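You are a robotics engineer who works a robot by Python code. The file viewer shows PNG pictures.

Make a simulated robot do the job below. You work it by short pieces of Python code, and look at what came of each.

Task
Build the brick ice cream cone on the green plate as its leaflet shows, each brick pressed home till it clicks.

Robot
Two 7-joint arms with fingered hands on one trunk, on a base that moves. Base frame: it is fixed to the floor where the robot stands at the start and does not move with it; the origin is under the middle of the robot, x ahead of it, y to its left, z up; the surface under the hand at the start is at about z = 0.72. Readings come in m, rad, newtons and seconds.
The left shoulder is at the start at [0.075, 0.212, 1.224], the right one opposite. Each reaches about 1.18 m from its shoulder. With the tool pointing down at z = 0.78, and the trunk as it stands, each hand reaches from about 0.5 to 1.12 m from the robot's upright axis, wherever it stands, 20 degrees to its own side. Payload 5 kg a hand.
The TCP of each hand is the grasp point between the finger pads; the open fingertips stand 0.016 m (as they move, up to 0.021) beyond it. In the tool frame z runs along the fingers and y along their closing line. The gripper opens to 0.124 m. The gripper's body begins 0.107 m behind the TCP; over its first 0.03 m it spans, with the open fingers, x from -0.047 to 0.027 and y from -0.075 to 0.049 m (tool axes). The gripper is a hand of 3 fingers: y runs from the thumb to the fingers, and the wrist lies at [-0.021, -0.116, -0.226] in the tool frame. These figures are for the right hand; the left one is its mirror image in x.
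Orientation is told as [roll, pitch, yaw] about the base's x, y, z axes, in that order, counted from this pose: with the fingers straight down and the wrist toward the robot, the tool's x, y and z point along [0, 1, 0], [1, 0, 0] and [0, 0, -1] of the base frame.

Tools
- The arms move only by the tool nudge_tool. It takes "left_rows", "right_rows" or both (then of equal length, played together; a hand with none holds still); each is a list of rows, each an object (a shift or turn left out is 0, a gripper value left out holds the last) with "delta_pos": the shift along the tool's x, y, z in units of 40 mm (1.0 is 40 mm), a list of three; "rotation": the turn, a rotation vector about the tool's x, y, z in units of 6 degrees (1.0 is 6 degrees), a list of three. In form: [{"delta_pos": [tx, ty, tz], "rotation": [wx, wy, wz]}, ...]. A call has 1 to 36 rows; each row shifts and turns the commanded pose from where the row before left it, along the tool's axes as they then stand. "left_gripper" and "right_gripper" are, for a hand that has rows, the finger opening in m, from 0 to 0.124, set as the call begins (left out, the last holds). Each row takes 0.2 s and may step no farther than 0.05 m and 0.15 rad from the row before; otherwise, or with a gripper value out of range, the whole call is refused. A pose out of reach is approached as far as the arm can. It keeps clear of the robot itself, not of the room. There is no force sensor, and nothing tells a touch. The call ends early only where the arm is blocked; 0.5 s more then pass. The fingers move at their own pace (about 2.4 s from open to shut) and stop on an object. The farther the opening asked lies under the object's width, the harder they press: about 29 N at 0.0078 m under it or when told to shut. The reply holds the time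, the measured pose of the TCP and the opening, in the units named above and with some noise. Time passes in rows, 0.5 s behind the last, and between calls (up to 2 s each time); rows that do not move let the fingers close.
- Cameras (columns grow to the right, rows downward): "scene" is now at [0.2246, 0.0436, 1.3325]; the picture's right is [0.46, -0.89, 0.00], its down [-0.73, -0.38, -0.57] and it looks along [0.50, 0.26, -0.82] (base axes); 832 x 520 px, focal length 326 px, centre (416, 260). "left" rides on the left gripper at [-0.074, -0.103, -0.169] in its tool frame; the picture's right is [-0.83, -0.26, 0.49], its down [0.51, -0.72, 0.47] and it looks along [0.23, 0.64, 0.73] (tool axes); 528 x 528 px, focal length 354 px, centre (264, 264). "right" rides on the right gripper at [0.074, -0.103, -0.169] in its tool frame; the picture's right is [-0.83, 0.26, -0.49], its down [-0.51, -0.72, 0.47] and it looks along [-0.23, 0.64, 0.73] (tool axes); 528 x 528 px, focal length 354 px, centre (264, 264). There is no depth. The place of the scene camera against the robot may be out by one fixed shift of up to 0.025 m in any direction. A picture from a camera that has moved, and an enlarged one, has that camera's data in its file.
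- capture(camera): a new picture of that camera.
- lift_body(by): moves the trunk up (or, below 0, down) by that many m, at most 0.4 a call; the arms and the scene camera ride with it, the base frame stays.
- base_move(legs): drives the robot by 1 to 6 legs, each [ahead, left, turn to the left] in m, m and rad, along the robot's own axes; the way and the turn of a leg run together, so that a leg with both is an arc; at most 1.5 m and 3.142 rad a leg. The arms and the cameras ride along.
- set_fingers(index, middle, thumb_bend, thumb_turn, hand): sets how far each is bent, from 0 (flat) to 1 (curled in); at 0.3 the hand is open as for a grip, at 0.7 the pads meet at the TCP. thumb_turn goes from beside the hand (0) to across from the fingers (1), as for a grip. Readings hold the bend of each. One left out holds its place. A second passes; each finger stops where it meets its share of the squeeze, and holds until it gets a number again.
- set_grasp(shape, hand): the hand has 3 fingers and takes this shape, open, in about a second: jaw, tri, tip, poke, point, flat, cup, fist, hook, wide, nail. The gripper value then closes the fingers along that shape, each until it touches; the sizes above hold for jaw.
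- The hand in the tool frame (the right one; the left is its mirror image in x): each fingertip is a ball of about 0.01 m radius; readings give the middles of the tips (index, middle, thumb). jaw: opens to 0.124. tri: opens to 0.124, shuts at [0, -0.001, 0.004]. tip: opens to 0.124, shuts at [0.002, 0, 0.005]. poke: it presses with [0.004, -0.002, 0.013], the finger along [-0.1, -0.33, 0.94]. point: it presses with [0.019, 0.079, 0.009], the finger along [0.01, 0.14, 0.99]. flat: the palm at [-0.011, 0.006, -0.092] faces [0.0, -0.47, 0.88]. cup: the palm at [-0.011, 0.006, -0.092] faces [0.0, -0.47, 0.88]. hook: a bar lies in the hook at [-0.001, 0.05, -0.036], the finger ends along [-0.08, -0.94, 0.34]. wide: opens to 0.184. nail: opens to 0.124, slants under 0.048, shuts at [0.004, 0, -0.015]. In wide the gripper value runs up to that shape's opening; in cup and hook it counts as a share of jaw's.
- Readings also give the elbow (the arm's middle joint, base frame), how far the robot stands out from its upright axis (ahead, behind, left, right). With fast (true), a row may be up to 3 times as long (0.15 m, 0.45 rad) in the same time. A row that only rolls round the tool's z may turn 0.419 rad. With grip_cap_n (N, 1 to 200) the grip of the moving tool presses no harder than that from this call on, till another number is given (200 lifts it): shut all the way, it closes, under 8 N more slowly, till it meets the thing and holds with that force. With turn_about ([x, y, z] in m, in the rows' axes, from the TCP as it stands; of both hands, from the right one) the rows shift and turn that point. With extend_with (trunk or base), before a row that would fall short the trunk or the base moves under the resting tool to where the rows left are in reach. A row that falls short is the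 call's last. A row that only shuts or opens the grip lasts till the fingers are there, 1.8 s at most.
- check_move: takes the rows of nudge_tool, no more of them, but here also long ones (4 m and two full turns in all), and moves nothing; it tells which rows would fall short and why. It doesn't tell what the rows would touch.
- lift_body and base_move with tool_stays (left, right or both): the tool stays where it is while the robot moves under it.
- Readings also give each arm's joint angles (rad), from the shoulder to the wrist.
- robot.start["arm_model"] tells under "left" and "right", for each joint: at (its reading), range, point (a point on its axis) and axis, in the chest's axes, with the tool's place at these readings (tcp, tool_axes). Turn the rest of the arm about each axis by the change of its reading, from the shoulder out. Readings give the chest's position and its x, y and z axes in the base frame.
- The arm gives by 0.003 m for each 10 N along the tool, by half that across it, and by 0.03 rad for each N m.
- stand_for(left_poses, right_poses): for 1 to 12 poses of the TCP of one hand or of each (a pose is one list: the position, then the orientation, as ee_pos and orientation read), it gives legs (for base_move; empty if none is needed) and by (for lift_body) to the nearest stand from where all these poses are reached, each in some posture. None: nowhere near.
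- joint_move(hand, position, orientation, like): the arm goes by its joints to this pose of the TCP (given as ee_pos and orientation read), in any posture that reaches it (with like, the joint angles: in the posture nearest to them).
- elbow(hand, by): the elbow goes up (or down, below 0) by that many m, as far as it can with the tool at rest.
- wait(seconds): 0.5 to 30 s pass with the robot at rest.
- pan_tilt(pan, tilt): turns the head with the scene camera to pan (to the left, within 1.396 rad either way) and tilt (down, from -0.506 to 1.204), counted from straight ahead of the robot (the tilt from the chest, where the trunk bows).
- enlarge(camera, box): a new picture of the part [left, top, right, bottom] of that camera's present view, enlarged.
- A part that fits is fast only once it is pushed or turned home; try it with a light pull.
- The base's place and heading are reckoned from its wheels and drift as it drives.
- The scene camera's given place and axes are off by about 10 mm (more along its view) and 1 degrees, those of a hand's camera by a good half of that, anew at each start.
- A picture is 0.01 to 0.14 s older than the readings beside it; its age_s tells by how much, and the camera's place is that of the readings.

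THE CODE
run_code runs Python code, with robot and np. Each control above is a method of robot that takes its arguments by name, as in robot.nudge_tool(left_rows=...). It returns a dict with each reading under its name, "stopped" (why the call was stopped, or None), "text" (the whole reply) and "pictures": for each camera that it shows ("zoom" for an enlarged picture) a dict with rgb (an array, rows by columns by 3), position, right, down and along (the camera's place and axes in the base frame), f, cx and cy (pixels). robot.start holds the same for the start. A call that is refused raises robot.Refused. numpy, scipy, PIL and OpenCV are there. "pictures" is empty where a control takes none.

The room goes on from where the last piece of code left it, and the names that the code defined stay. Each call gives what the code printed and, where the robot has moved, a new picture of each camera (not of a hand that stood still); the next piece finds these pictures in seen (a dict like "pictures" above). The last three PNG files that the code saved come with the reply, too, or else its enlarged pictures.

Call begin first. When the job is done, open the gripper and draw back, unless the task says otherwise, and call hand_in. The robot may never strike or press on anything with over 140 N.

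Request:
begin()

```text
The code runs in /workdir/runs/start0.
time: 0.0
left_ee_pos: [0.5003, 0.4781, 0.9601]
left_orientation: [0.001, 0.001, 0.001]
left_opening: 0.1235
left_shape: jaw
left_bend: [0.3, 0.3, 0.3, 0.97]
left_fingertips: [[-0.0089, 0.0707, 0.0034], [0.0171, 0.0708, 0.0047], [0.0003, -0.0723, 0.0019]]
left_joint angles: [0.246, 0.874, 0.606, 2.344, 0.997, -1.588, 0.278]
left_elbow: [0.0336, 0.5933, 0.9353]
right_ee_pos: [0.6676, -0.0632, 0.9503]
right_orientation: [-0.001, 0.0, 0.0]
right_opening: 0.1236
right_shape: jaw
right_bend: [0.3, 0.3, 0.3, 0.97]
right_fingertips: [[0.009, 0.0711, 0.004], [-0.0158, 0.0723, 0.0043], [0.0005, -0.0722, 0.0019]]
right_joint angles: [0.998, 0.087, -0.365, 2.166, 0.033, -2.002, 0.387]
right_elbow: [0.3346, -0.2431, 0.8233]
trunk travel left (down, up): [-0.419, 0.144]
robot x, y, heading: [0.0023, -0.0028, -0.003]
stands out: [0.763, 0.264, 0.682, 0.318]
chest position: [0.0574, 0.0003, 1.2337]
chest axes: [[0.8802, 0.0, -0.4746], [0.0, 1.0, 0.0], [0.4746, 0.0, 0.8802]]
head pan, tilt: [0.48, 0.965]
at 0 s; pictures: scene, right, left
```

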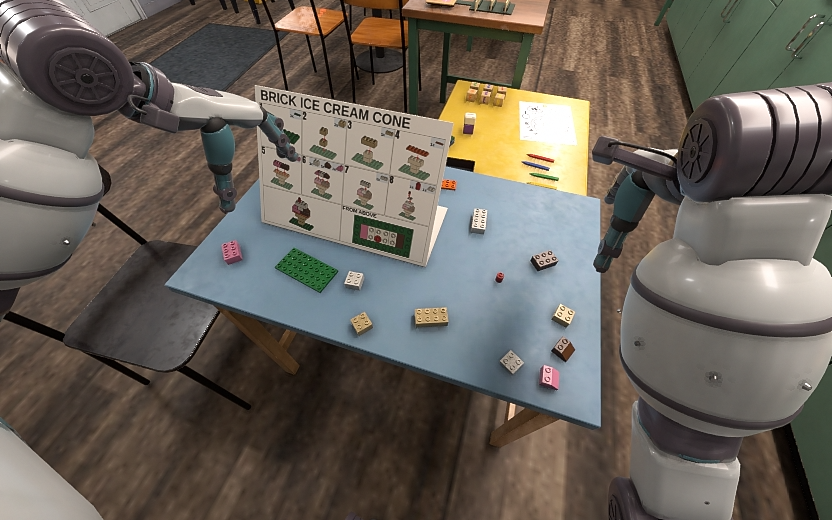

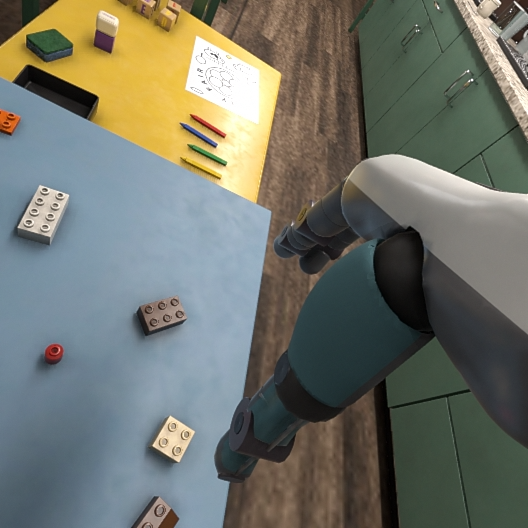

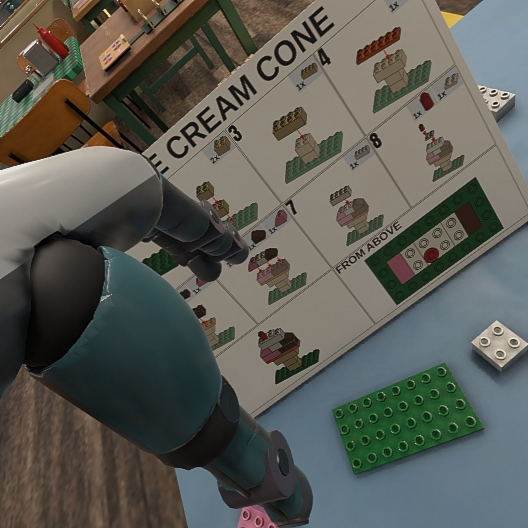

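```python
from PIL import Image
import numpy as np, json
def save(p,name):
    Image.fromarray(np.asarray(p['rgb']).astype('uint8')).save(name)
r=robot.enlarge(camera='scene',box=[245,75,465,275])
print(r['text'])
p=r['pictures']['zoom']; print({k:(v if k!='rgb' else v.shape) for k,v in p.items()})
save(p,'a.png')
print(robot.start.keys())
print(robot.start['arm_model'])
for c in ['scene','left','right']:
    print({k:(v if k!='rgb' else v.shape) for k,v in robot.start['pictures'][c].items()})
```

```text
2.60 times; it has an f, cx and cy of its own
{'position': array([0.2246, 0.0436, 1.3325]), 'right': array([ 0.4618, -0.887 ,  0.    ]), 'down': array([-0.7295, -0.3798, -0.5689]), 'along': array([ 0.5046,  0.2627, -0.8224]), 'f': 848.0, 'cx': 574.6, 'cy': 481.0, 'age_s': 0.082, 'rgb': (520, 832, 3)}
dict_keys(['stopped', 'text', 'time', 'left_ee_pos', 'left_orientation', 'left_opening', 'left_shape', 'left_bend', 'left_fingertips', 'left_joint angles', 'left_elbow', 'right_ee_pos', 'right_orientation', 'right_opening', 'right_shape', 'right_bend', 'right_fingertips', 'right_joint angles', 'right_elbow', 'trunk travel left (down, up)', 'robot x, y, heading', 'stands out', 'chest position', 'chest axes', 'head pan, tilt', 'pictures', 'arm_model'])
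{'left': {'at': [0.24539, 0.87406, 0.6058, 2.34328, 0.99588, -1.58773, 0.27733], 'range': [[-1.15192, 2.96706], [-0.40143, 2.56563], [-2.56563, 2.56563], [0.03491, 2.51327], [-2.86234, 2.86234], [-2.00713, 2.00713], [-3.00197, 3.00197]], 'point': [[0.02, 0.1279, 0.0], [0.02, 0.2117, 0.0], [0.0424, 0.3218, -0.0893], [0.1194, 0.5918, -0.2754], [0.1953, 0.582, -0.1513], [0.3113, 0.4999, 0.1132], [0.3613, 0.4998, 0.0902]], 'axis': [[0.0, -1.0, 0.0], [0.97, 0.0, 0.2429], [-0.1559, -0.767, 0.6225], [0.7055, -0.5275, -0.4733], [-0.3864, 0.2735, -0.8809], [-0.1149, -0.9619, -0.2483], [-0.9085, 0.0007, 0.4179]], 'slides': [False, False, False, False, False, False, False], 'tcp': [0.5202, 0.4783, -0.0305], 'tool_axes': [[0.0006, 1.0, -0.0004], [0.8805, -0.0003, 0.4741], [0.4741, -0.0006, -0.8805]]}, 'right': {'at': [0.99763, 0.08762, -0.36408, 2.16648, 0.03334, -2.00224, 0.38694], 'range': [[-1.15192, 2.96706], [-0.40143, 2.56563], [-2.56563, 2.56563], [0.03491, 2.51327], [-2.86234, 2.86234], [-2.00713, 2.00713], [-3.00197, 3.00197]], 'point': [[0.02, -0.128, 0.0], [0.02, -0.2117, 0.0], [0.1401, -0.2243, -0.0775], [0.4395, -0.2409, -0.2308], [0.4711, -0.1879, -0.0987], [0.4626, -0.0849, 0.1832], [0.5125, -0.085, 0.1603]], 'axis': [[0.0, -1.0, 0.0], [-0.5423, 0.0, -0.8402], [0.837, -0.0875, -0.5402], [0.1244, -0.9308, 0.3436], [-0.0285, 0.3428, 0.939], [0.1574, -0.9261, 0.3428], [0.9086, -0.0002, -0.4176]], 'slides': [False, False, False, False, False, False, False], 'tcp': [0.6715, -0.0636, 0.0396], 'tool_axes': [[0.0002, 1.0, 0.0], [0.8803, -0.0002, 0.4743], [0.4743, -0.0001, -0.8803]]}}
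{'position': array([0.2246, 0.0436, 1.3325]), 'right': array([ 0.4618, -0.887 ,  0.    ]), 'down': array([-0.7295, -0.3798, -0.5689]), 'along': array([ 0.5046,  0.2627, -0.8224]), 'f': 326.1, 'cx': 416.0, 'cy': 260.0, 'age_s': 0.082, 'rgb': (520, 832, 3)}
{'position': array([0.3979, 0.4042, 1.1299]), 'right': array([-0.262 , -0.8311, -0.4906]), 'down': array([-0.7222,  0.506 , -0.4715]), 'along': array([ 0.6401,  0.2308, -0.7327]), 'f': 354.4, 'cx': 264.0, 'cy': 264.0, 'age_s': 0.089, 'rgb': (528, 528, 3)}
{'position': array([0.5641, 0.01  , 1.1177]), 'right': array([ 0.259 , -0.8301,  0.4937]), 'down': array([-0.722 , -0.506 , -0.4719]), 'along': array([ 0.6416, -0.2341, -0.7305]), 'f': 354.4, 'cx': 264.0, 'cy': 264.0, 'age_s': 0.083, 'rgb': (528, 528, 3)}
at 0 s; pictures: a.png
```

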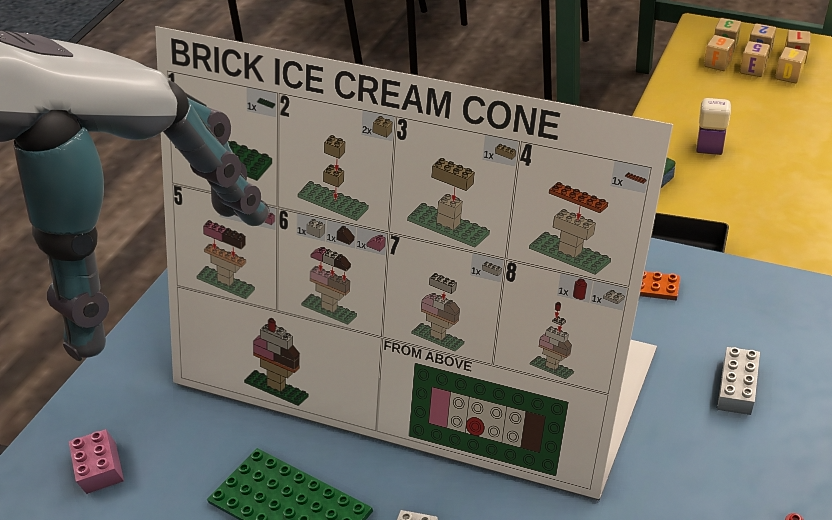

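```python
def zoom(cam,box,name):
    r=robot.enlarge(camera=cam,box=box); p=r['pictures']['zoom']; save(p,name); return p
zoom('scene',[300,110,420,185],'a.png')
zoom('scene',[290,150,410,225],'b.png')
zoom('scene',[335,175,455,265],'c.png')
```

```text
at 0 s; pictures: a.png, b.png, c.png
```

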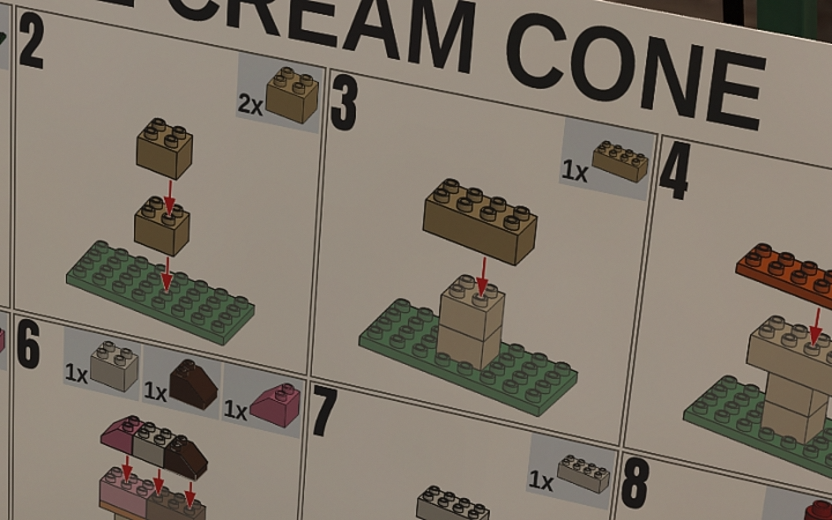

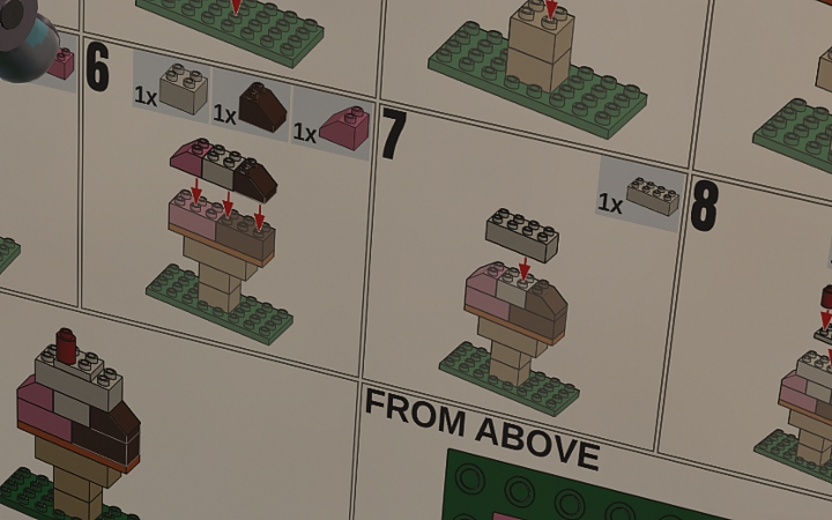

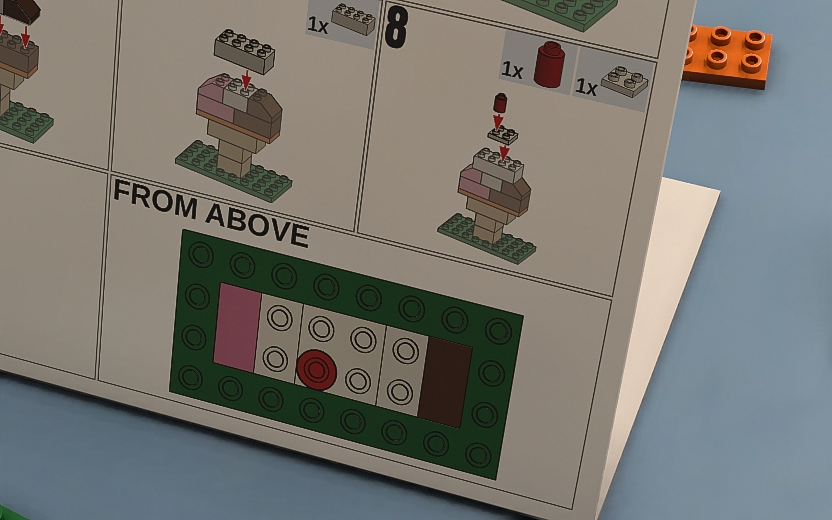

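```python
zoom('scene',[205,215,385,345],'a.png')
zoom('scene',[400,240,610,400],'b.png')
zoom('scene',[385,115,505,245],'c.png')
```

```text
at 0 s; pictures: a.png, b.png, c.png
```

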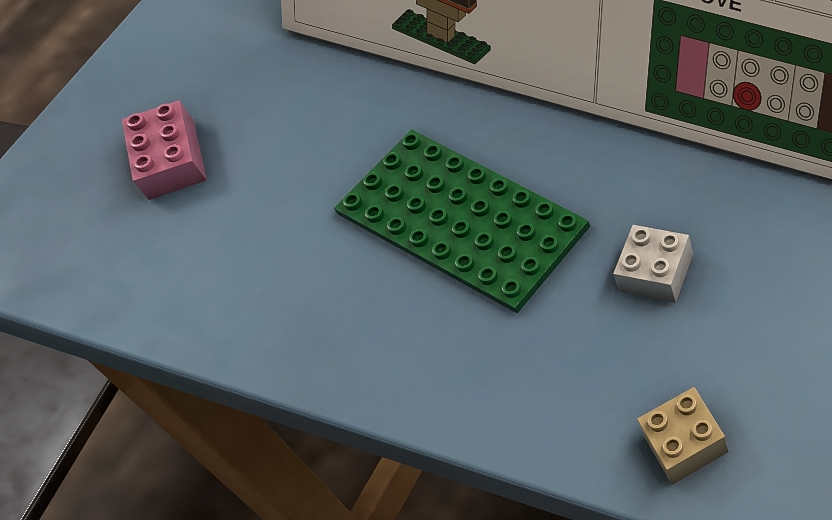

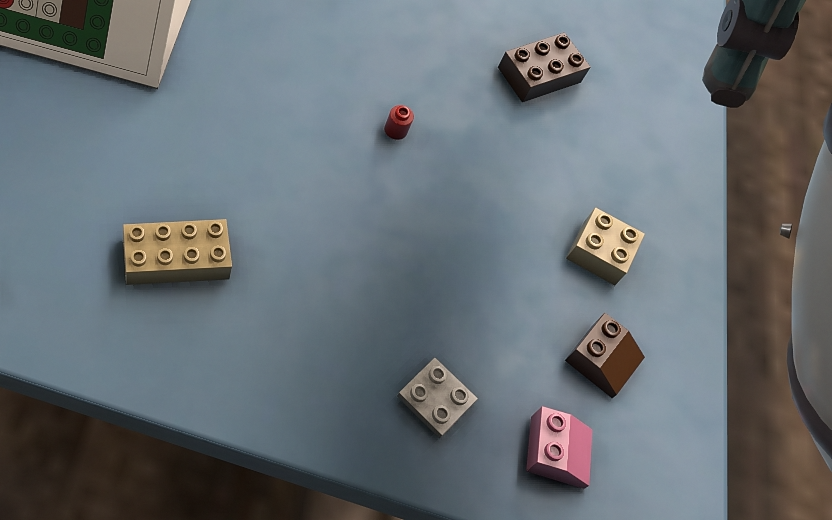

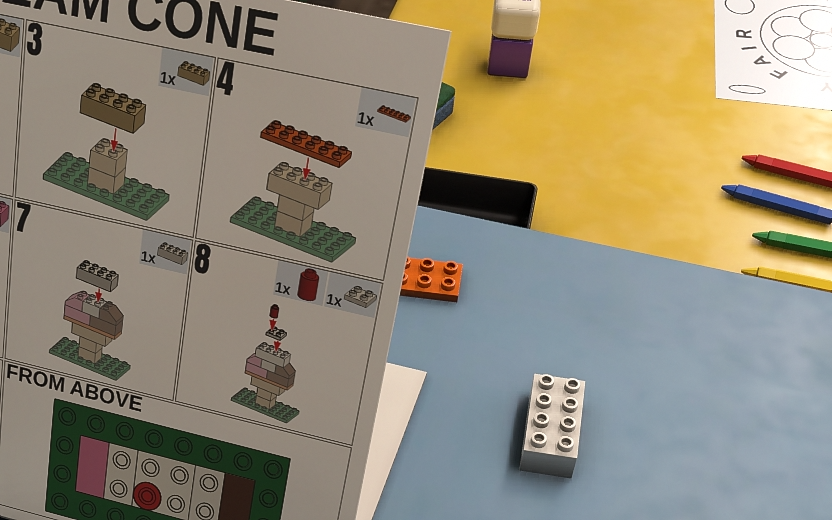

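```python
from scipy.spatial.transform import Rotation as Rot
R0=np.array([[0,1,0],[1,0,0],[0,0,-1]],float).T
def o2R(o): return Rot.from_euler('xyz',o).as_matrix()@R0
def R2o(R): return Rot.from_matrix(R@R0.T).as_euler('xyz')
def ray(p,u,v):
    d=np.array(p['along'])+np.array(p['right'])*(u-p['cx'])/p['f']+np.array(p['down'])*(v-p['cy'])/p['f']
    return np.array(p['position']),d/np.linalg.norm(d)
def bp(p,u,v,z):
    o,d=ray(p,u,v); return o+d*(z-o[2])/d[2]
def proj(p,X):
    X=np.asarray(X,float)-np.array(p['position'])
    zc=X@np.array(p['along'])
    return np.stack([p['cx']+p['f']*(X@np.array(p['right']))/zc,p['cy']+p['f']*(X@np.array(p['down']))/zc],-1)
S=robot.start['pictures']['scene']
pts={'pink2x3':(232,250),'plate':(306,268),'white2x2':(354,278),'tanA':(361,321),'tan2x4':(431,315),'wplate':(511,361),'pinkslope':(549,375),'brownslope':(563,347),'tanB':(564,313),'brown2x3':(544,258),'red':(499,275),'white2x4':(479,218),'orange':(449,184)}
for k,(u,v) in pts.items(): print(k,bp(S,u,v,0.735).round(3))
for k,(u,v) in {'pc1':(294,248),'pc2':(338,271),'pc3':(320,291),'pc4':(275,266),'tc1':(166,286),'tc2':(601,428),'tc3':(600,198),'lf1':(262,222),'lf2':(426,267),'lf3':(447,208)}.items(): print(k,bp(S,u,v,0.72).round(3))
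```

```text
pink2x3 [0.422 0.619 0.735]
plate [0.461 0.438 0.735]
white2x2 [0.488 0.331 0.735]
tanA [0.411 0.263 0.735]
tan2x4 [0.487 0.146 0.735]
wplate [ 0.472 -0.024  0.735]
pinkslope [ 0.479 -0.092  0.735]
brownslope [ 0.542 -0.103  0.735]
tanB [ 0.614 -0.088  0.735]
brown2x3 [ 0.728 -0.017  0.735]
red [0.639 0.057 0.735]
white2x4 [0.773 0.155 0.735]
orange [0.849 0.27  0.735]
pc1 [0.499 0.509 0.72 ]
pc2 [0.494 0.38  0.72 ]
pc3 [0.434 0.384 0.72 ]
pc4 [0.439 0.514 0.72 ]
tc1 [0.29  0.688 0.72 ]
tc2 [ 0.439 -0.196  0.72 ]
tc3 [ 1.    -0.098  0.72 ]
lf1 [0.526 0.632 0.72 ]
lf2 [0.594 0.21  0.72 ]
lf3 [0.781 0.244 0.72 ]
at 0 s; pictures: none, as the robot has not moved
```

```python
last=dict(robot.start)
cmd={h:(np.array(last[h+'_ee_pos']),o2R(last[h+'_orientation'])) for h in ['left','right']}
def upd(r):
    global last
    for k,v in r.items():
        if k!='pictures': last[k]=v
    return r
def meas(h,r=None):
    r=r or last
    return np.array(r[h+'_ee_pos']),o2R(r[h+'_orientation'])
def sync(h=None):
    for k in ([h] if h else ['left','right']): cmd[k]=meas(k)
def mkrows(p0,Ra,p1,Rb,step=0.03,rstep=0.1,n=None):
    rv=Rot.from_matrix(Ra.T@Rb).as_rotvec()
    if n is None: n=max(1,int(np.ceil(max(np.linalg.norm(p1-p0)/step,np.linalg.norm(rv)/rstep))))
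    rows=[];pp=p0;Rp=Ra
    for i in range(1,n+1):
        p=p0+(p1-p0)*i/n; R=Ra@Rot.from_rotvec(rv*i/n).as_matrix()
        rows.append({'delta_pos':(Rp.T@(p-pp)/0.04).tolist(),'rotation':(Rot.from_matrix(Rp.T@R).as_rotvec()/np.radians(6)).tolist()})
        pp=p;Rp=R
    return rows
def status(h):
    p,R=meas(h)
    print(h,'t=%.1f'%last['time'],'pos',p.round(4),'ori(deg)',np.degrees(R2o(R)).round(2),'open',last[h+'_opening'],'| err mm',((p-cmd[h][0])*1000).round(1),'deg',np.degrees(Rot.from_matrix(R@cmd[h][1].T).as_rotvec()).round(2),'stopped',last['stopped'])
def move(h,pos=None,R=None,grip=None,step=0.03,rstep=0.1,hold=0,quiet=False,**kw):
    p0,Ra=cmd[h]
    p1=p0 if pos is None else np.array(pos,float)
    Rb=Ra if R is None else (R if np.shape(R)==(3,3) else o2R(np.radians(R)))
    rows=mkrows(p0,Ra,p1,Rb,step,rstep)+[{}]*hold
    while rows:
        a={h+'_rows':rows[:36]}; rows=rows[36:]
        if grip is not None: a[h+'_gripper']=grip
        r=upd(robot.nudge_tool(**a,**kw))
        if r['stopped']:
            print('STOPPED',r['stopped']); cmd[h]=(p1,Rb); status(h); sync(h); return r
    cmd[h]=(p1,Rb)
    if not quiet: status(h)
    return r
def check(h,pos,R):
    p0,Ra=cmd[h]; Rb=(R if np.shape(R)==(3,3) else o2R(np.radians(R)))
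    r=robot.check_move(**{h+'_rows':mkrows(p0,Ra,np.array(pos,float),Rb,0.05,0.15)[:36]})
    return r['text']
print(check('left',[0.42,0.58,1.08],[0,0,0]))
r=move('left',[0.44,0.60,1.10],[0,0,0])
print(r['text'])
zoom('scene',[245,80,345,190],'a.png')
zoom('scene',[250,135,340,235],'b.png')
```

```text
every row is in reach
left fingertips at the last pose, as now bent (base frame): [[0.491, 0.571, 1.076], [0.491, 0.596, 1.075], [0.348, 0.581, 1.078]]
left t=1.9 pos [0.4399 0.6004 1.1   ] ori(deg) [-0.23  0.    0.  ] open 0.1238 | err mm [-0.1  0.4  0. ] deg [-0.23  0.    0.  ] stopped None
time: 1.9
left_ee_pos: [0.4399, 0.6004, 1.1]
left_orientation: [-0.004, 0.0, 0.0]
left_opening: 0.1238
left_shape: jaw
left_bend: [0.3, 0.3, 0.3, 0.97]
left_fingertips: [[-0.0089, 0.0707, 0.0034], [0.0171, 0.0708, 0.0047], [0.0003, -0.0723, 0.0019]]
left_joint angles: [0.173, 1.016, 1.061, 2.178, 1.332, -1.756, 0.11]
left_elbow: [0.023, 0.6336, 1.005]
right_ee_pos: [0.6674, -0.0633, 0.9505]
right_orientation: [-0.001, 0.0, 0.0]
right_opening: 0.1235
right_shape: jaw
right_bend: [0.3, 0.3, 0.3, 0.97]
right_fingertips: [[0.009, 0.0711, 0.004], [-0.0158, 0.0723, 0.0043], [0.0005, -0.0722, 0.0019]]
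right_joint angles: [1.0, 0.087, -0.363, 2.168, 0.033, -2.005, 0.387]
right_elbow: [0.3344, -0.2405, 0.8188]
left joints allow a turn about the tool's z of: [1.92, -1.222]
trunk travel left (down, up): [-0.419, 0.144]
robot x, y, heading: [0.0023, -0.0028, -0.003]
stands out: [0.763, 0.265, 0.724, 0.318]
chest position: [0.0577, -0.0, 1.2331]
chest axes: [[0.8796, -0.0001, -0.4757], [0.0001, 1.0, -0.0001], [0.4757, 0.0, 0.8796]]
head pan, tilt: [0.48, 0.965]
at 2 s; pictures: scene, left, a.png, b.png
```

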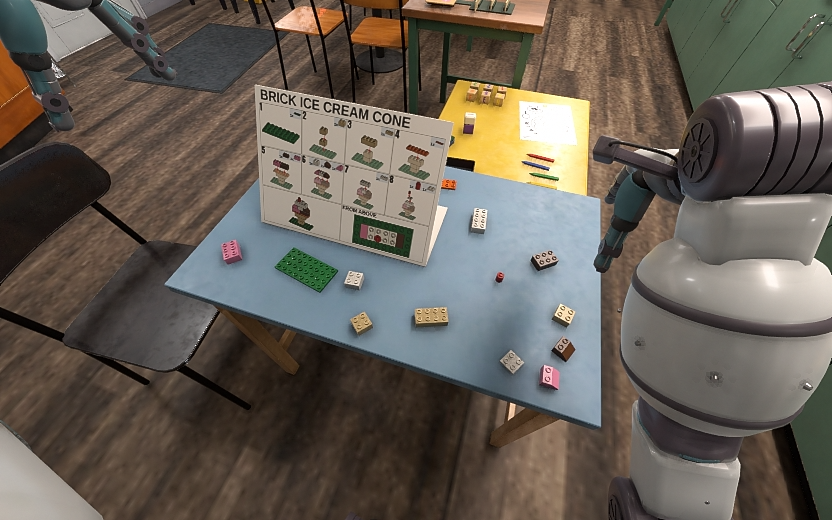

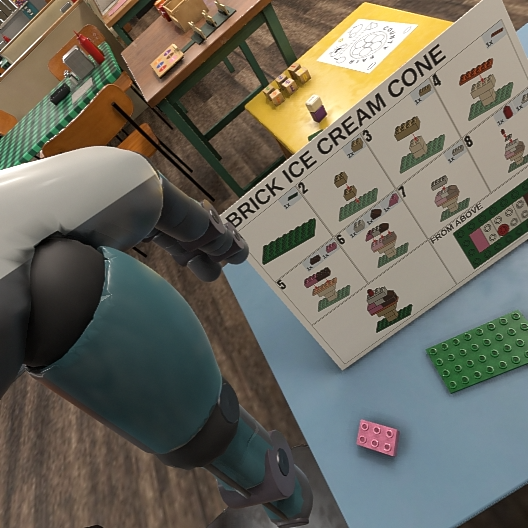

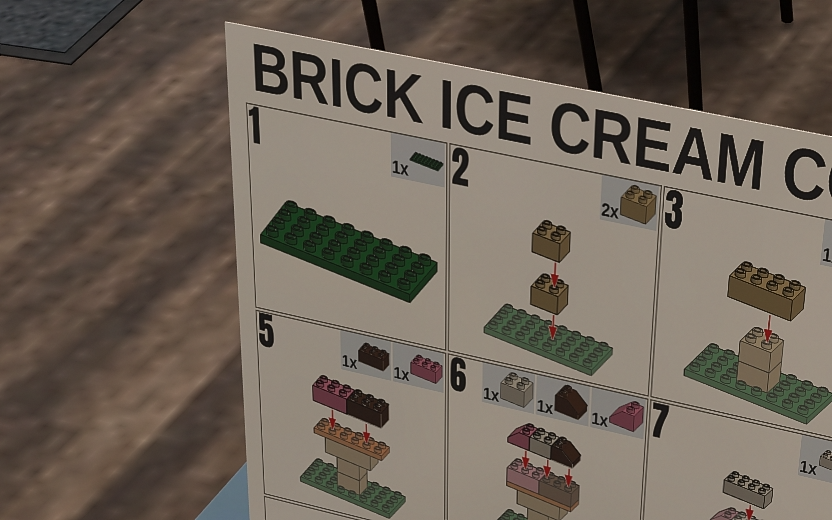

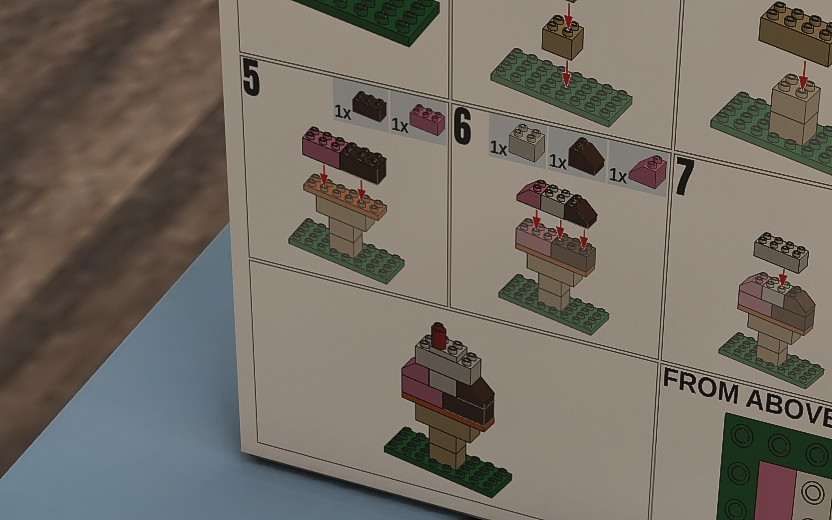

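```python
from scipy.optimize import least_squares
A=bp(S,262,222,0.72);B=bp(S,426,267,0.72)
d=(A-B)/np.linalg.norm(A-B); n=np.array([d[1],-d[0],0])
def f(x):
    o=x[0]*n+np.array([0,0,x[1]])
    return np.r_[proj(S,A+o)-[255.5,85],proj(S,B+o)-[452,123]]
s=least_squares(f,[0.08,0.25]);print(s.x,s.fun,n,np.linalg.norm(A-B)); print(A+s.x[0]*n,B+s.x[0]*n)
P=[[0.467,0.447,0.74,0,0,0],[0.467,0.447,0.92,0,0,0],[0.41,0.263,0.735,0,0,0.1],[0.479,-0.092,0.735,0,0,0.5],[0.773,0.155,0.735,0,0,-1.0],[0.85,0.3,0.735,0,0,0.5],[0.42,0.62,0.735,0,0,0.8]]
print(robot.stand_for(right_poses=P)['text'])
print(robot.stand_for(right_poses=P[:-1],left_poses=[P[0],P[1],P[-1][:5]+[-0.8]])['text'])
```

```text
[0.15263242 0.26178012] [-0.64214227  0.42822658  2.21500817  0.06731792] [0.98712018 0.15998049 0.        ] 0.4266337058393184
[0.67622696 0.65600104 0.72      ] [0.74448003 0.2348623  0.72      ]
legs: [[0.075, 0.15, 0.0]]
by: 0.0
legs: [[0.0, 0.075, 0.0], [0.0, 0.0, 0.262]]
by: 0.0
at 2 s; pictures: scene
```

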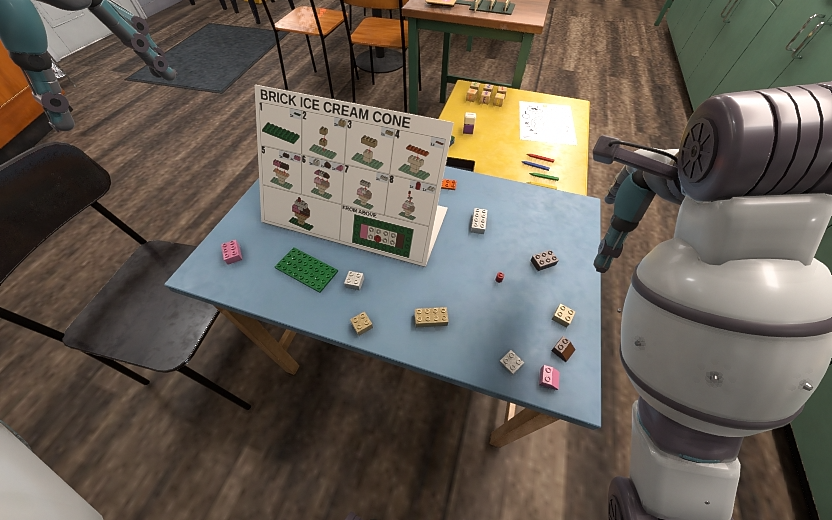

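```python
AM=robot.start['arm_model']
def fk_chest(h,q,pts=False):
    m=AM[h]; R=np.eye(3); t=np.zeros(3); J=[]
    for i in range(7):
        a=np.array(m['axis'][i]);a/=np.linalg.norm(a); p=np.array(m['point'][i])
        J.append(R@p+t)
        Ri=Rot.from_rotvec(a*(q[i]-m['at'][i])).as_matrix()
        t=t+R@(p-Ri@p); R=R@Ri
    T=np.array(m['tool_axes']).T
    out=(R@np.array(m['tcp'])+t,R@T)
    return out+(np.array(J),) if pts else out
def fk(h,q,cp=None,cR=None):
    cp=np.array(last['chest position']) if cp is None else cp
    cR=np.array(last['chest axes']).T if cR is None else cR
    p,R,J=fk_chest(h,q,True); return cp+cR@p,cR@R,cp+J@cR.T
for h in ['left','right']:
    p,R,J=fk(h,last[h+'_joint angles']); print(p.round(4),last[h+'_ee_pos'],np.degrees(R2o(R)).round(2),J[3].round(3))
def ik(h,pos,R,q0,cp=None,cR=None):
    rg=np.array(AM[h]['range']); 
    def f(q):
        p,Rq,J=fk(h,q,cp,cR)
        mg=np.minimum(q-rg[:,0],rg[:,1]-q)
        return np.r_[(p-pos)*100,Rot.from_matrix(Rq@R.T).as_rotvec()*20,0.02*(q-q0),np.maximum(0,0.35-mg)*0.5]
    s=least_squares(f,np.clip(q0,rg[:,0]+1e-3,rg[:,1]-1e-3),bounds=(rg[:,0],rg[:,1]),max_nfev=60)
    q=s.x; return q,np.linalg.norm(s.fun[:6]),np.minimum(q-rg[:,0],rg[:,1]-q).min()
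qR=np.array([0.246,0.874,-0.606,2.344,-0.997,-1.588,-0.278]); qL=np.array([0.246,0.874,0.606,2.344,0.997,-1.588,0.278])
cp0=np.array(last['chest position']);cR0=np.array(last['chest axes']).T
for base in [(-0.1,0.3),(-0.15,0.4),(-0.2,0.35)]:
    print(base)
    for nm,(x,y,z,yaw) in {'plate':(0.467,0.447,0.74,0),'top':(0.467,0.447,0.92,0),'tanA':(0.41,0.263,0.735,0),'pinkS':(0.479,-0.092,0.735,0),'w24':(0.773,0.155,0.735,-60),'w24b':(0.773,0.155,0.735,120),'or':(0.85,0.3,0.735,27),'pink':(0.42,0.62,0.735,-40)}.items():
        out=[]
        for h,q0 in (('right',qR),('left',qL)):
            q,e,mg=ik(h,np.array([x,y,z]),o2R([0,0,np.radians(yaw)]),q0,cp0+[base[0],base[1],0],cR0)
            out.append('%s e=%.2f mg=%.2f'%(h,e,mg))
        print('  ',nm,out)
```

```text
[0.4411 0.5999 1.1003] [0.4399, 0.6004, 1.1] [-0.11 -0.05 -0.09] [0.02  0.635 1.004]
[ 0.6672 -0.064   0.9504] [0.6674, -0.0633, 0.9505] [ 0.02  0.01 -0.09] [ 0.335 -0.241  0.822]
(-0.1, 0.3)
   plate ['right e=0.00 mg=0.35', 'left e=0.00 mg=0.25']
   top ['right e=0.01 mg=0.01', 'left e=0.00 mg=0.08']
   tanA ['right e=0.00 mg=0.21', 'left e=0.00 mg=0.29']
   pinkS ['right e=0.00 mg=0.39', 'left e=0.00 mg=0.18']
   w24 ['right e=0.00 mg=0.33', 'left e=0.00 mg=0.59']
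   w24b ['right e=0.00 mg=0.33', 'left e=4.43 mg=0.00']
   or ['right e=0.00 mg=0.57', 'left e=0.00 mg=0.41']
   pink ['right e=0.24 mg=0.00', 'left e=0.00 mg=0.35']
(-0.15, 0.4)
   plate ['right e=0.00 mg=0.40', 'left e=0.00 mg=0.41']
   top ['right e=0.00 mg=0.04', 'left e=0.00 mg=0.25']
   tanA ['right e=0.00 mg=0.25', 'left e=0.00 mg=0.36']
   pinkS ['right e=0.00 mg=0.61', 'left e=1.71 mg=0.00']
   w24 ['right e=0.00 mg=0.35', 'left e=0.01 mg=0.19']
   w24b ['right e=2.85 mg=0.12', 'left e=10.25 mg=0.00']
   or ['right e=0.00 mg=0.55', 'left e=0.02 mg=0.16']
   pink ['right e=0.00 mg=0.07', 'left e=0.00 mg=0.37']
(-0.2, 0.35)
   plate ['right e=0.00 mg=0.35', 'left e=0.00 mg=0.48']
   top ['right e=0.00 mg=0.07', 'left e=0.00 mg=0.34']
   tanA ['right e=0.00 mg=0.37', 'left e=0.00 mg=0.38']
   pinkS ['right e=0.00 mg=0.65', 'left e=0.00 mg=0.03']
   w24 ['right e=0.00 mg=0.35', 'left e=1.53 mg=0.12']
   w24b ['right e=5.51 mg=0.12', 'left e=11.19 mg=0.00']
   or ['right e=0.11 mg=0.15', 'left e=1.81 mg=0.12']
   pink ['right e=0.00 mg=0.04', 'left e=0.00 mg=0.51']
at 2 s; pictures: none, as the robot has not moved
```

```python
r=upd(robot.pan_tilt(pan=1.39,tilt=0.95))
p=r['pictures']['scene'];save(p,'a.png');print(p['position'],p['along'])
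```

```text
Traceback (most recent call last):
  File "code8", line 3, in <module>
    p=r['pictures']['scene'];save(p,'a.png');print(p['position'],p['along'])
      ~~~~~~~~~~~~~^^^^^^^^^
KeyError: 'scene'
at 4 s; pictures: scene
```

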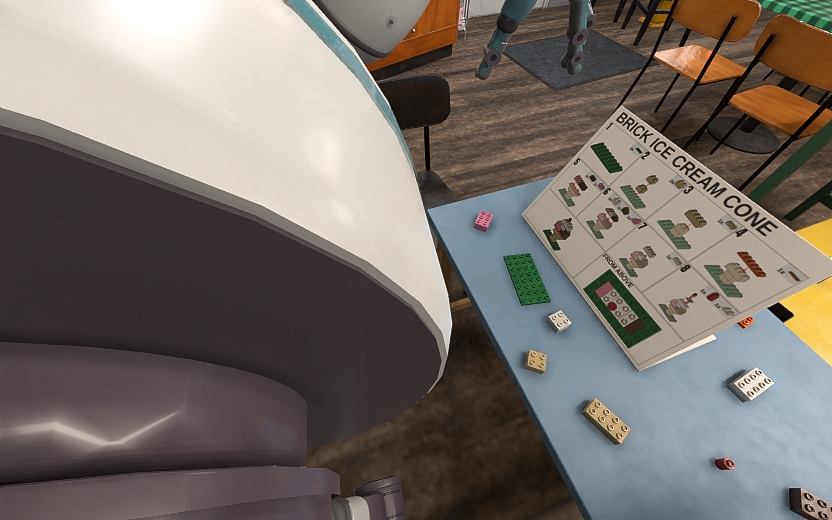

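```python
r=upd(robot.pan_tilt(pan=0.2,tilt=0.9))
r=upd(robot.lift_body(by=0.07)); print(r['text'])
r=upd(robot.base_move(legs=[[-0.15,0,0],[0,0.32,0]])); print(r['text']); sync()
```

```text
time: 6.7
left_ee_pos: [0.4403, 0.6004, 1.168]
left_orientation: [-0.004, -0.001, 0.0]
left_opening: 0.1238
left_shape: jaw
left_bend: [0.3, 0.3, 0.3, 0.97]
left_fingertips: [[-0.0089, 0.0707, 0.0034], [0.0171, 0.0708, 0.0047], [0.0003, -0.0723, 0.0019]]
left_joint angles: [0.166, 0.997, 0.953, 2.154, 1.272, -1.784, 0.096]
left_elbow: [0.0287, 0.6314, 1.0675]
right_ee_pos: [0.667, -0.0643, 1.0185]
right_orientation: [0.002, 0.004, 0.0]
right_opening: 0.1235
right_shape: jaw
right_bend: [0.3, 0.3, 0.3, 0.97]
right_fingertips: [[0.009, 0.0711, 0.004], [-0.0158, 0.0723, 0.0043], [0.0005, -0.0722, 0.0019]]
right_joint angles: [0.859, 0.017, -0.307, 2.112, -0.03, -1.962, 0.297]
right_elbow: [0.3084, -0.2069, 0.8952]
trunk travel left (down, up): [-0.489, 0.074]
robot x, y, heading: [0.0023, -0.0028, -0.003]
stands out: [0.763, 0.26, 0.72, 0.284]
chest position: [0.0354, 0.0007, 1.3081]
chest axes: [[0.9328, -0.0001, -0.3603], [0.0, 1.0, -0.0002], [0.3603, 0.0001, 0.9328]]
head pan, tilt: [0.202, 0.901]
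time: 11.2
left_ee_pos: [0.286, 0.9198, 1.17]
left_orientation: [-0.003, -0.003, 0.004]
left_opening: 0.1238
left_shape: jaw
left_bend: [0.3, 0.3, 0.3, 0.97]
left_fingertips: [[-0.0089, 0.0707, 0.0034], [0.0171, 0.0708, 0.0047], [0.0003, -0.0723, 0.0019]]
left_joint angles: [0.166, 0.997, 0.953, 2.154, 1.272, -1.784, 0.098]
left_elbow: [-0.1275, 0.9486, 1.0658]
right_ee_pos: [0.5139, 0.2575, 1.0203]
right_orientation: [0.002, 0.002, 0.004]
right_opening: 0.1235
right_shape: jaw
right_bend: [0.3, 0.3, 0.3, 0.97]
right_fingertips: [[0.009, 0.0711, 0.004], [-0.0158, 0.0723, 0.0043], [0.0005, -0.0722, 0.0019]]
right_joint angles: [0.86, 0.017, -0.309, 2.112, -0.031, -1.962, 0.297]
right_elbow: [0.1591, 0.1121, 0.8963]
trunk travel left (down, up): [-0.489, 0.074]
robot x, y, heading: [-0.1517, 0.3203, 0.011]
stands out: [0.763, 0.26, 0.719, 0.285]
chest position: [-0.118, 0.318, 1.3076]
chest axes: [[0.933, 0.0034, -0.3599], [-0.0034, 1.0, 0.0006], [0.3599, 0.0006, 0.933]]
head pan, tilt: [0.202, 0.901]
at 11 s; pictures: scene, right, left
```

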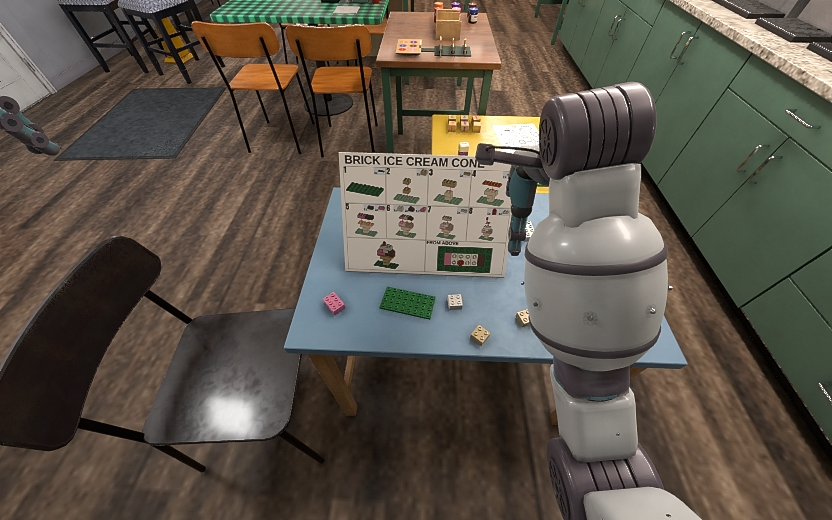

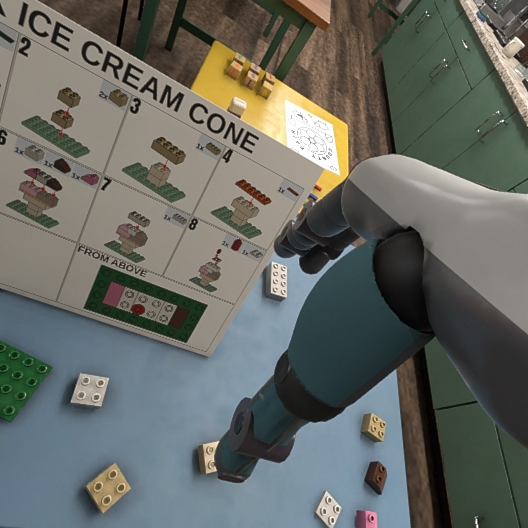

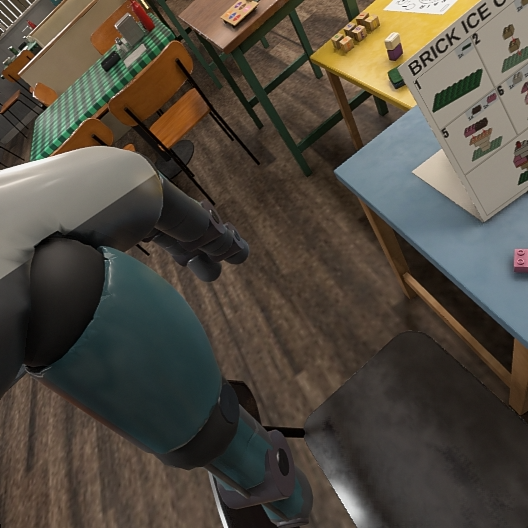

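```python
S2=seen['scene']
for k,(u,v) in {'pc1':(386,287),'pc2':(435,293),'pc3':(431,320),'pc4':(379,314),'lf1':(345,270),'lf2':(504,277),'tc1':(284,349),'tc2':(686,364)}.items(): print(k,bp(S2,u,v,0.72).round(3))
print(check('right',[0.45,0.36,0.84],[0,0,0]))
r=move('right',[0.45,0.36,0.84],[0,0,0],grip=0.06,hold=3)
print(r['text'])
p=zoom('right',[0,180,264,444],'a.png')
```

```text
pc1 [0.495 0.511 0.72 ]
pc2 [0.503 0.384 0.72 ]
pc3 [0.425 0.381 0.72 ]
pc4 [0.415 0.507 0.72 ]
lf1 [0.525 0.633 0.72 ]
lf2 [0.589 0.214 0.72 ]
tc1 [0.285 0.693 0.72 ]
tc2 [ 0.433 -0.186  0.72 ]
every row is in reach
right fingertips at the last pose, as now bent (base frame): [[0.522, 0.369, 0.836], [0.523, 0.344, 0.835], [0.379, 0.36, 0.837]]
right t=13.4 pos [0.4492 0.3612 0.8403] ori(deg) [0.11 0.11 0.23] open 0.059 | err mm [-0.8  1.2  0.3] deg [0.11 0.11 0.23] stopped None
time: 13.4
left_ee_pos: [0.2852, 0.9208, 1.1702]
left_orientation: [-0.003, -0.003, 0.004]
left_opening: 0.1238
left_shape: jaw
left_bend: [0.3, 0.3, 0.3, 0.97]
left_fingertips: [[-0.0089, 0.0707, 0.0034], [0.0171, 0.0708, 0.0047], [0.0003, -0.0723, 0.0019]]
left_joint angles: [0.166, 0.997, 0.953, 2.154, 1.272, -1.784, 0.098]
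left_elbow: [-0.1275, 0.9486, 1.0658]
right_ee_pos: [0.4492, 0.3612, 0.8403]
right_orientation: [0.002, 0.002, 0.004]
right_opening: 0.059
right_shape: jaw
right_bend: [0.51, 0.51, 0.51, 1.0]
right_fingertips: [[0.0085, 0.0389, 0.0053], [-0.0151, 0.0402, 0.0043], [-0.0003, -0.0397, 0.0038]]
right_joint angles: [0.707, 0.204, -0.737, 2.039, -0.058, -1.677, 0.752]
right_elbow: [0.0858, 0.0366, 0.8621]
right joints allow a turn about the tool's z of: [1.222, -4.363]
trunk travel left (down, up): [-0.489, 0.074]
robot x, y, heading: [-0.1517, 0.3205, 0.011]
stands out: [0.687, 0.26, 0.72, 0.37]
chest position: [-0.1171, 0.3203, 1.3076]
chest axes: [[0.9329, 0.0033, -0.36], [-0.0034, 1.0, 0.0001], [0.36, 0.0011, 0.9329]]
head pan, tilt: [0.202, 0.901]
at 13 s; pictures: scene, right, a.png
```

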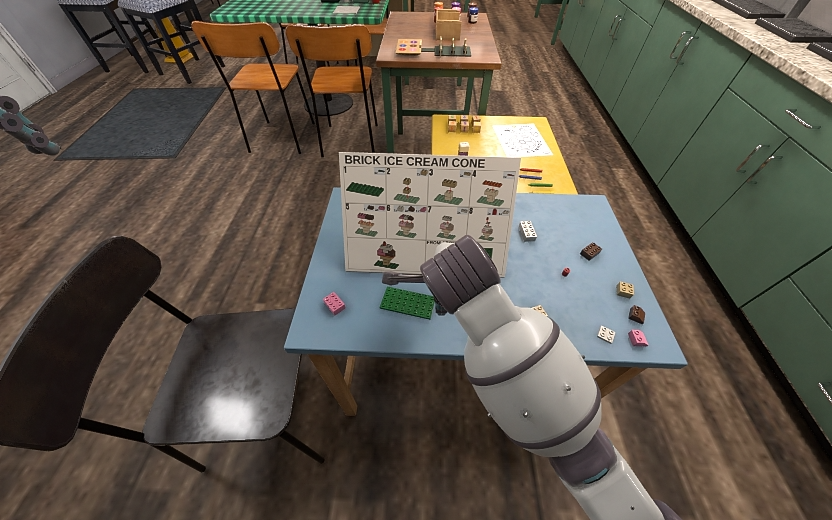

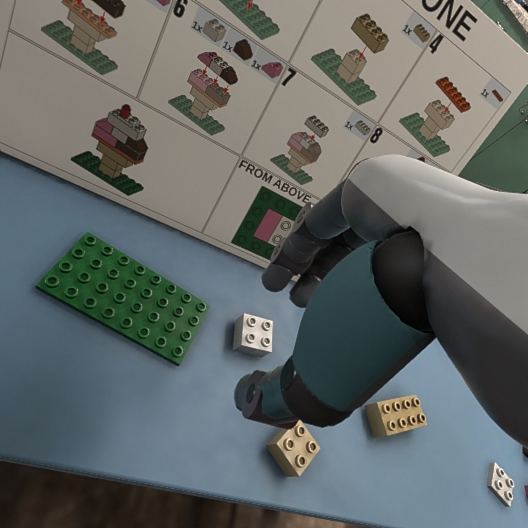

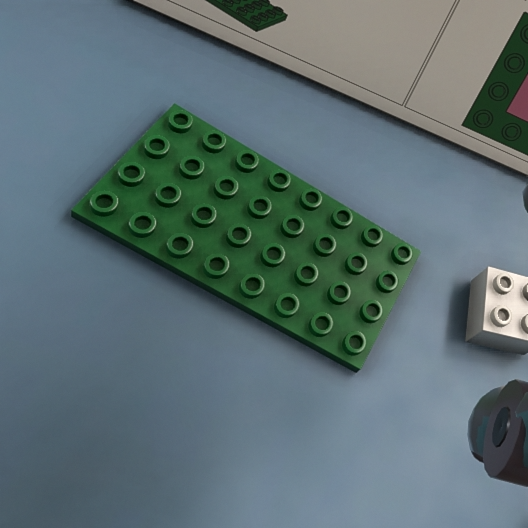

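```python
import cv2
def rectify(p,c,z,half=(0.08,0.08),res=0.0002,yaw=0.0):
    # image up = +x(base rotated by yaw), image right = -y
    nu=int(2*half[1]/res); nv=int(2*half[0]/res)
    a=-(np.arange(nv)-(nv-1)/2)*res; b=-(np.arange(nu)-(nu-1)/2)*res
    Aa,Bb=np.meshgrid(a,b,indexing='ij')
    cs,sn=np.cos(yaw),np.sin(yaw)
    X=np.stack([c[0]+cs*Aa-sn*Bb,c[1]+sn*Aa+cs*Bb,np.full_like(Aa,z)],-1)
    uv=proj(p,X).astype('float32')-0.5
    return cv2.remap(np.asarray(p['rgb']).astype('uint8'),uv[...,0],uv[...,1],cv2.INTER_CUBIC)
print({k:(v if k!='rgb' else v.shape) for k,v in p.items()})
for uv in [(180,120),(402,253),(355,341),(104,201)]: print(bp(p,*uv,0.73).round(4))
Image.fromarray(rectify(p,(0.462,0.447),0.73,(0.06,0.09))).save('a.png')
p2=zoom('right',[130,280,218,368],'b.png')
p3=zoom('right',[210,290,298,378],'c.png')
```

```text
{'position': array([0.3469, 0.4345, 1.0107]), 'right': array([ 0.2667, -0.8297,  0.4905]), 'down': array([-0.7193, -0.5101, -0.4717]), 'along': array([ 0.6416, -0.227 , -0.7327]), 'f': 708.7, 'cx': 528.0, 'cy': 168.0, 'age_s': 0.087, 'rgb': (528, 528, 3)}
[0.5136 0.4986 0.73  ]
[0.5096 0.3895 0.73  ]
[0.4632 0.3913 0.73  ]
[0.467  0.5003 0.73  ]
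at 13 s; pictures: a.png, b.png, c.png
```

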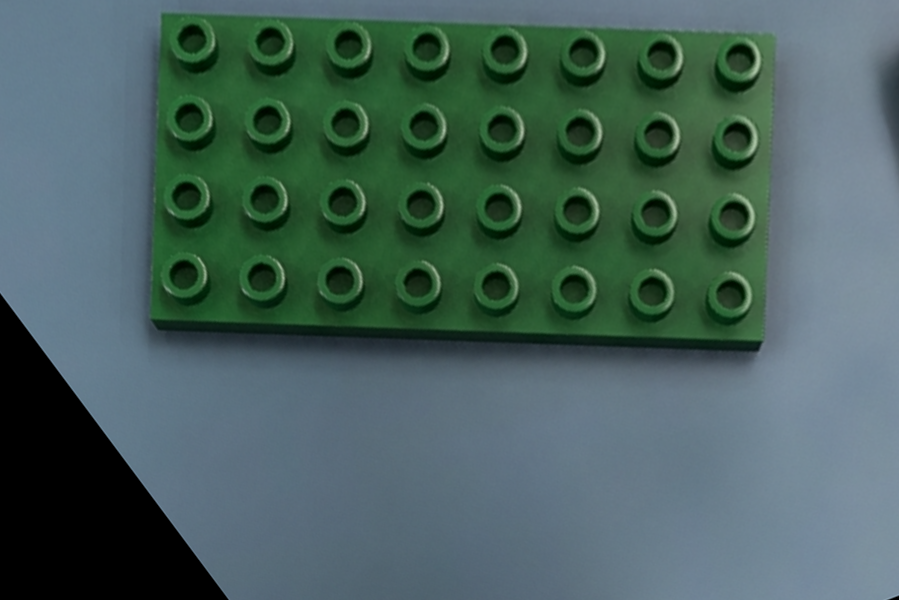

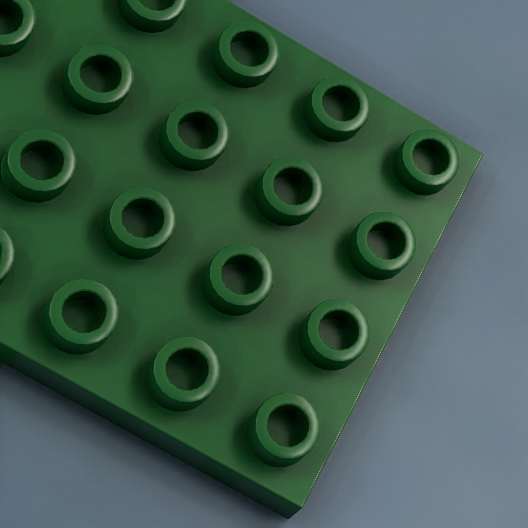

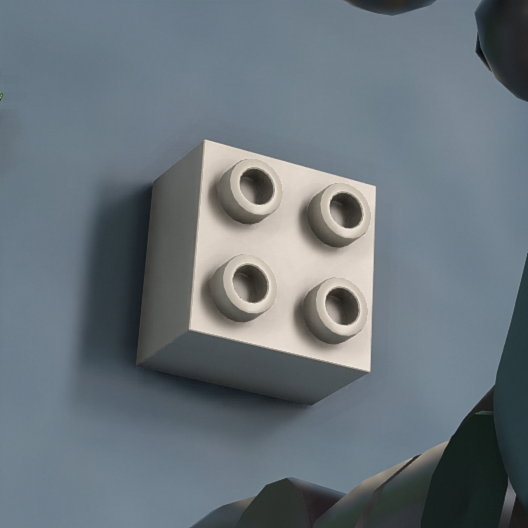

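```python
import time
# nominal mounts (tool frame)
MOUNT={}
for h in ['left','right']:
    pc=robot.start['pictures'][h]; pt,Rt=np.array(robot.start[h+'_ee_pos']),o2R(robot.start[h+'_orientation'])
    Rc=np.stack([pc['right'],pc['down'],pc['along']],1)
    MOUNT[h]=(Rt.T@(pc['position']-pt),Rt.T@Rc); print(h,MOUNT[h][0].round(4),MOUNT[h][1].round(4).T)
LA=np.array([0.53,0.635,0.72]);LB=np.array([0.595,0.212,0.72])
def leaf_dist(X):
    d=(LA-LB);L=np.linalg.norm(d);d=d/L;n=np.array([d[1],-d[0],0]);up=n*0.5+np.array([0,0,0.866])
    X=np.atleast_2d(X)-LB
    a=np.clip(X@d,0,L);b=np.clip(X@up,0,0.305)
    return np.linalg.norm(X-a[:,None]*d-b[:,None]*up,axis=1)
def hand_balls(h,op=0.06):
    s=1 if h=='right' else -1; g=op/2+0.01
    B=[([0.009*s,g,0.004],0.011),([-0.016*s,g,0.004],0.011),([0,-g,0.004],0.011),
       ([0.012*s,g*0.6+0.03,-0.03],0.014),([-0.018*s,g*0.6+0.03,-0.03],0.014),([0,-g*0.6-0.028,-0.03],0.016),
       ([0.012*s,0.048,-0.07],0.018),([-0.02*s,0.048,-0.07],0.018),([0,-0.055,-0.07],0.022),
       ([-0.01*s,-0.012,-0.12],0.06),([-0.015*s,-0.06,-0.17],0.06),([-0.021*s,-0.116,-0.226],0.07),([0.074*s,-0.103,-0.169],0.03)]
    return np.array([b[0] for b in B]),np.array([b[1] for b in B])
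def clear(h,pos,R,op=0.06):
    C,r=hand_balls(h,op); W=np.array(pos)+C@R.T
    return (leaf_dist(W)-r).min(),(W[:,2]-r).min()
def viewpose(h,X,ori,uv,dist):
    R=o2R(np.radians(ori)); t,Rc=MOUNT[h]
    d=np.array([(uv[0]-264)/354.4,(uv[1]-264)/354.4,1]);d/=np.linalg.norm(d)
    return np.array(X)-R@(t+Rc@d*dist),R
PL=np.array([0.485,0.445,0.73])
plan=[([0,0,0],(130,340),0.26),([0,0,0],(130,380),0.34),([0,0,30],(130,300),0.28),([0,0,-30],(130,340),0.28),([0,0,-50],(140,380),0.30),([15,0,0],(130,340),0.28),([-15,0,0],(130,340),0.28),([0,-20,0],(130,340),0.28),([0,-20,30],(140,240),0.30),([0,-15,-30],(130,400),0.28),([0,8,10],(130,340),0.3),([0,0,0],(170,400),0.27)]
q=np.array(last['right_joint angles'])
for o,uv,d in plan:
    pos,R=viewpose('right',PL,o,uv,d); qq,e,mg=ik('right',pos,R,q)
    print(o,pos.round(3),np.round(clear('right',pos,R),3),'e %.2f mg %.2f'%(e,mg))
```

```text
left [-0.0736 -0.1026 -0.1698] [[-0.8313 -0.2623  0.49  ]
 [ 0.5062 -0.7212  0.4727]
 [ 0.2294  0.6411  0.7323]]
right [ 0.073  -0.1035 -0.1675] [[-0.8306  0.259  -0.4929]
 [-0.5055 -0.722   0.4724]
 [-0.2334  0.6416  0.7307]]
[0, 0, 0] [0.496 0.379 0.805] [0.057 0.79 ] e 0.00 mg 0.44
[0, 0, 0] [0.495 0.398 0.888] [0.097 0.873] e 0.00 mg 0.30
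[0, 0, 30] [0.509 0.366 0.814] [0.05  0.799] e 0.00 mg 0.65
[0, 0, -30] [0.455 0.386 0.824] [0.104 0.809] e 0.00 mg 0.22
[0, 0, -50] [0.463 0.403 0.849] [0.114 0.834] e 0.00 mg 0.08
[15, 0, 0] [0.489 0.357 0.804] [0.067 0.785] e 0.00 mg 0.56
[-15, 0, 0] [0.489 0.406 0.838] [0.075 0.821] e 0.00 mg 0.28
[0, -20, 0] [0.456 0.379 0.82 ] [0.106 0.791] e 0.00 mg 0.47
[0, -20, 30] [0.457 0.315 0.781] [0.092 0.753] e 0.00 mg 0.47
[0, -15, -30] [0.471 0.401 0.84 ] [0.102 0.814] e 0.00 mg 0.30
[0, 8, 10] [0.508 0.383 0.842] [0.06  0.822] e 0.00 mg 0.35
[0, 0, 0] [0.516 0.423 0.818] [0.04  0.803] e 0.00 mg 0.42
at 13 s; pictures: none, as the robot has not moved
```

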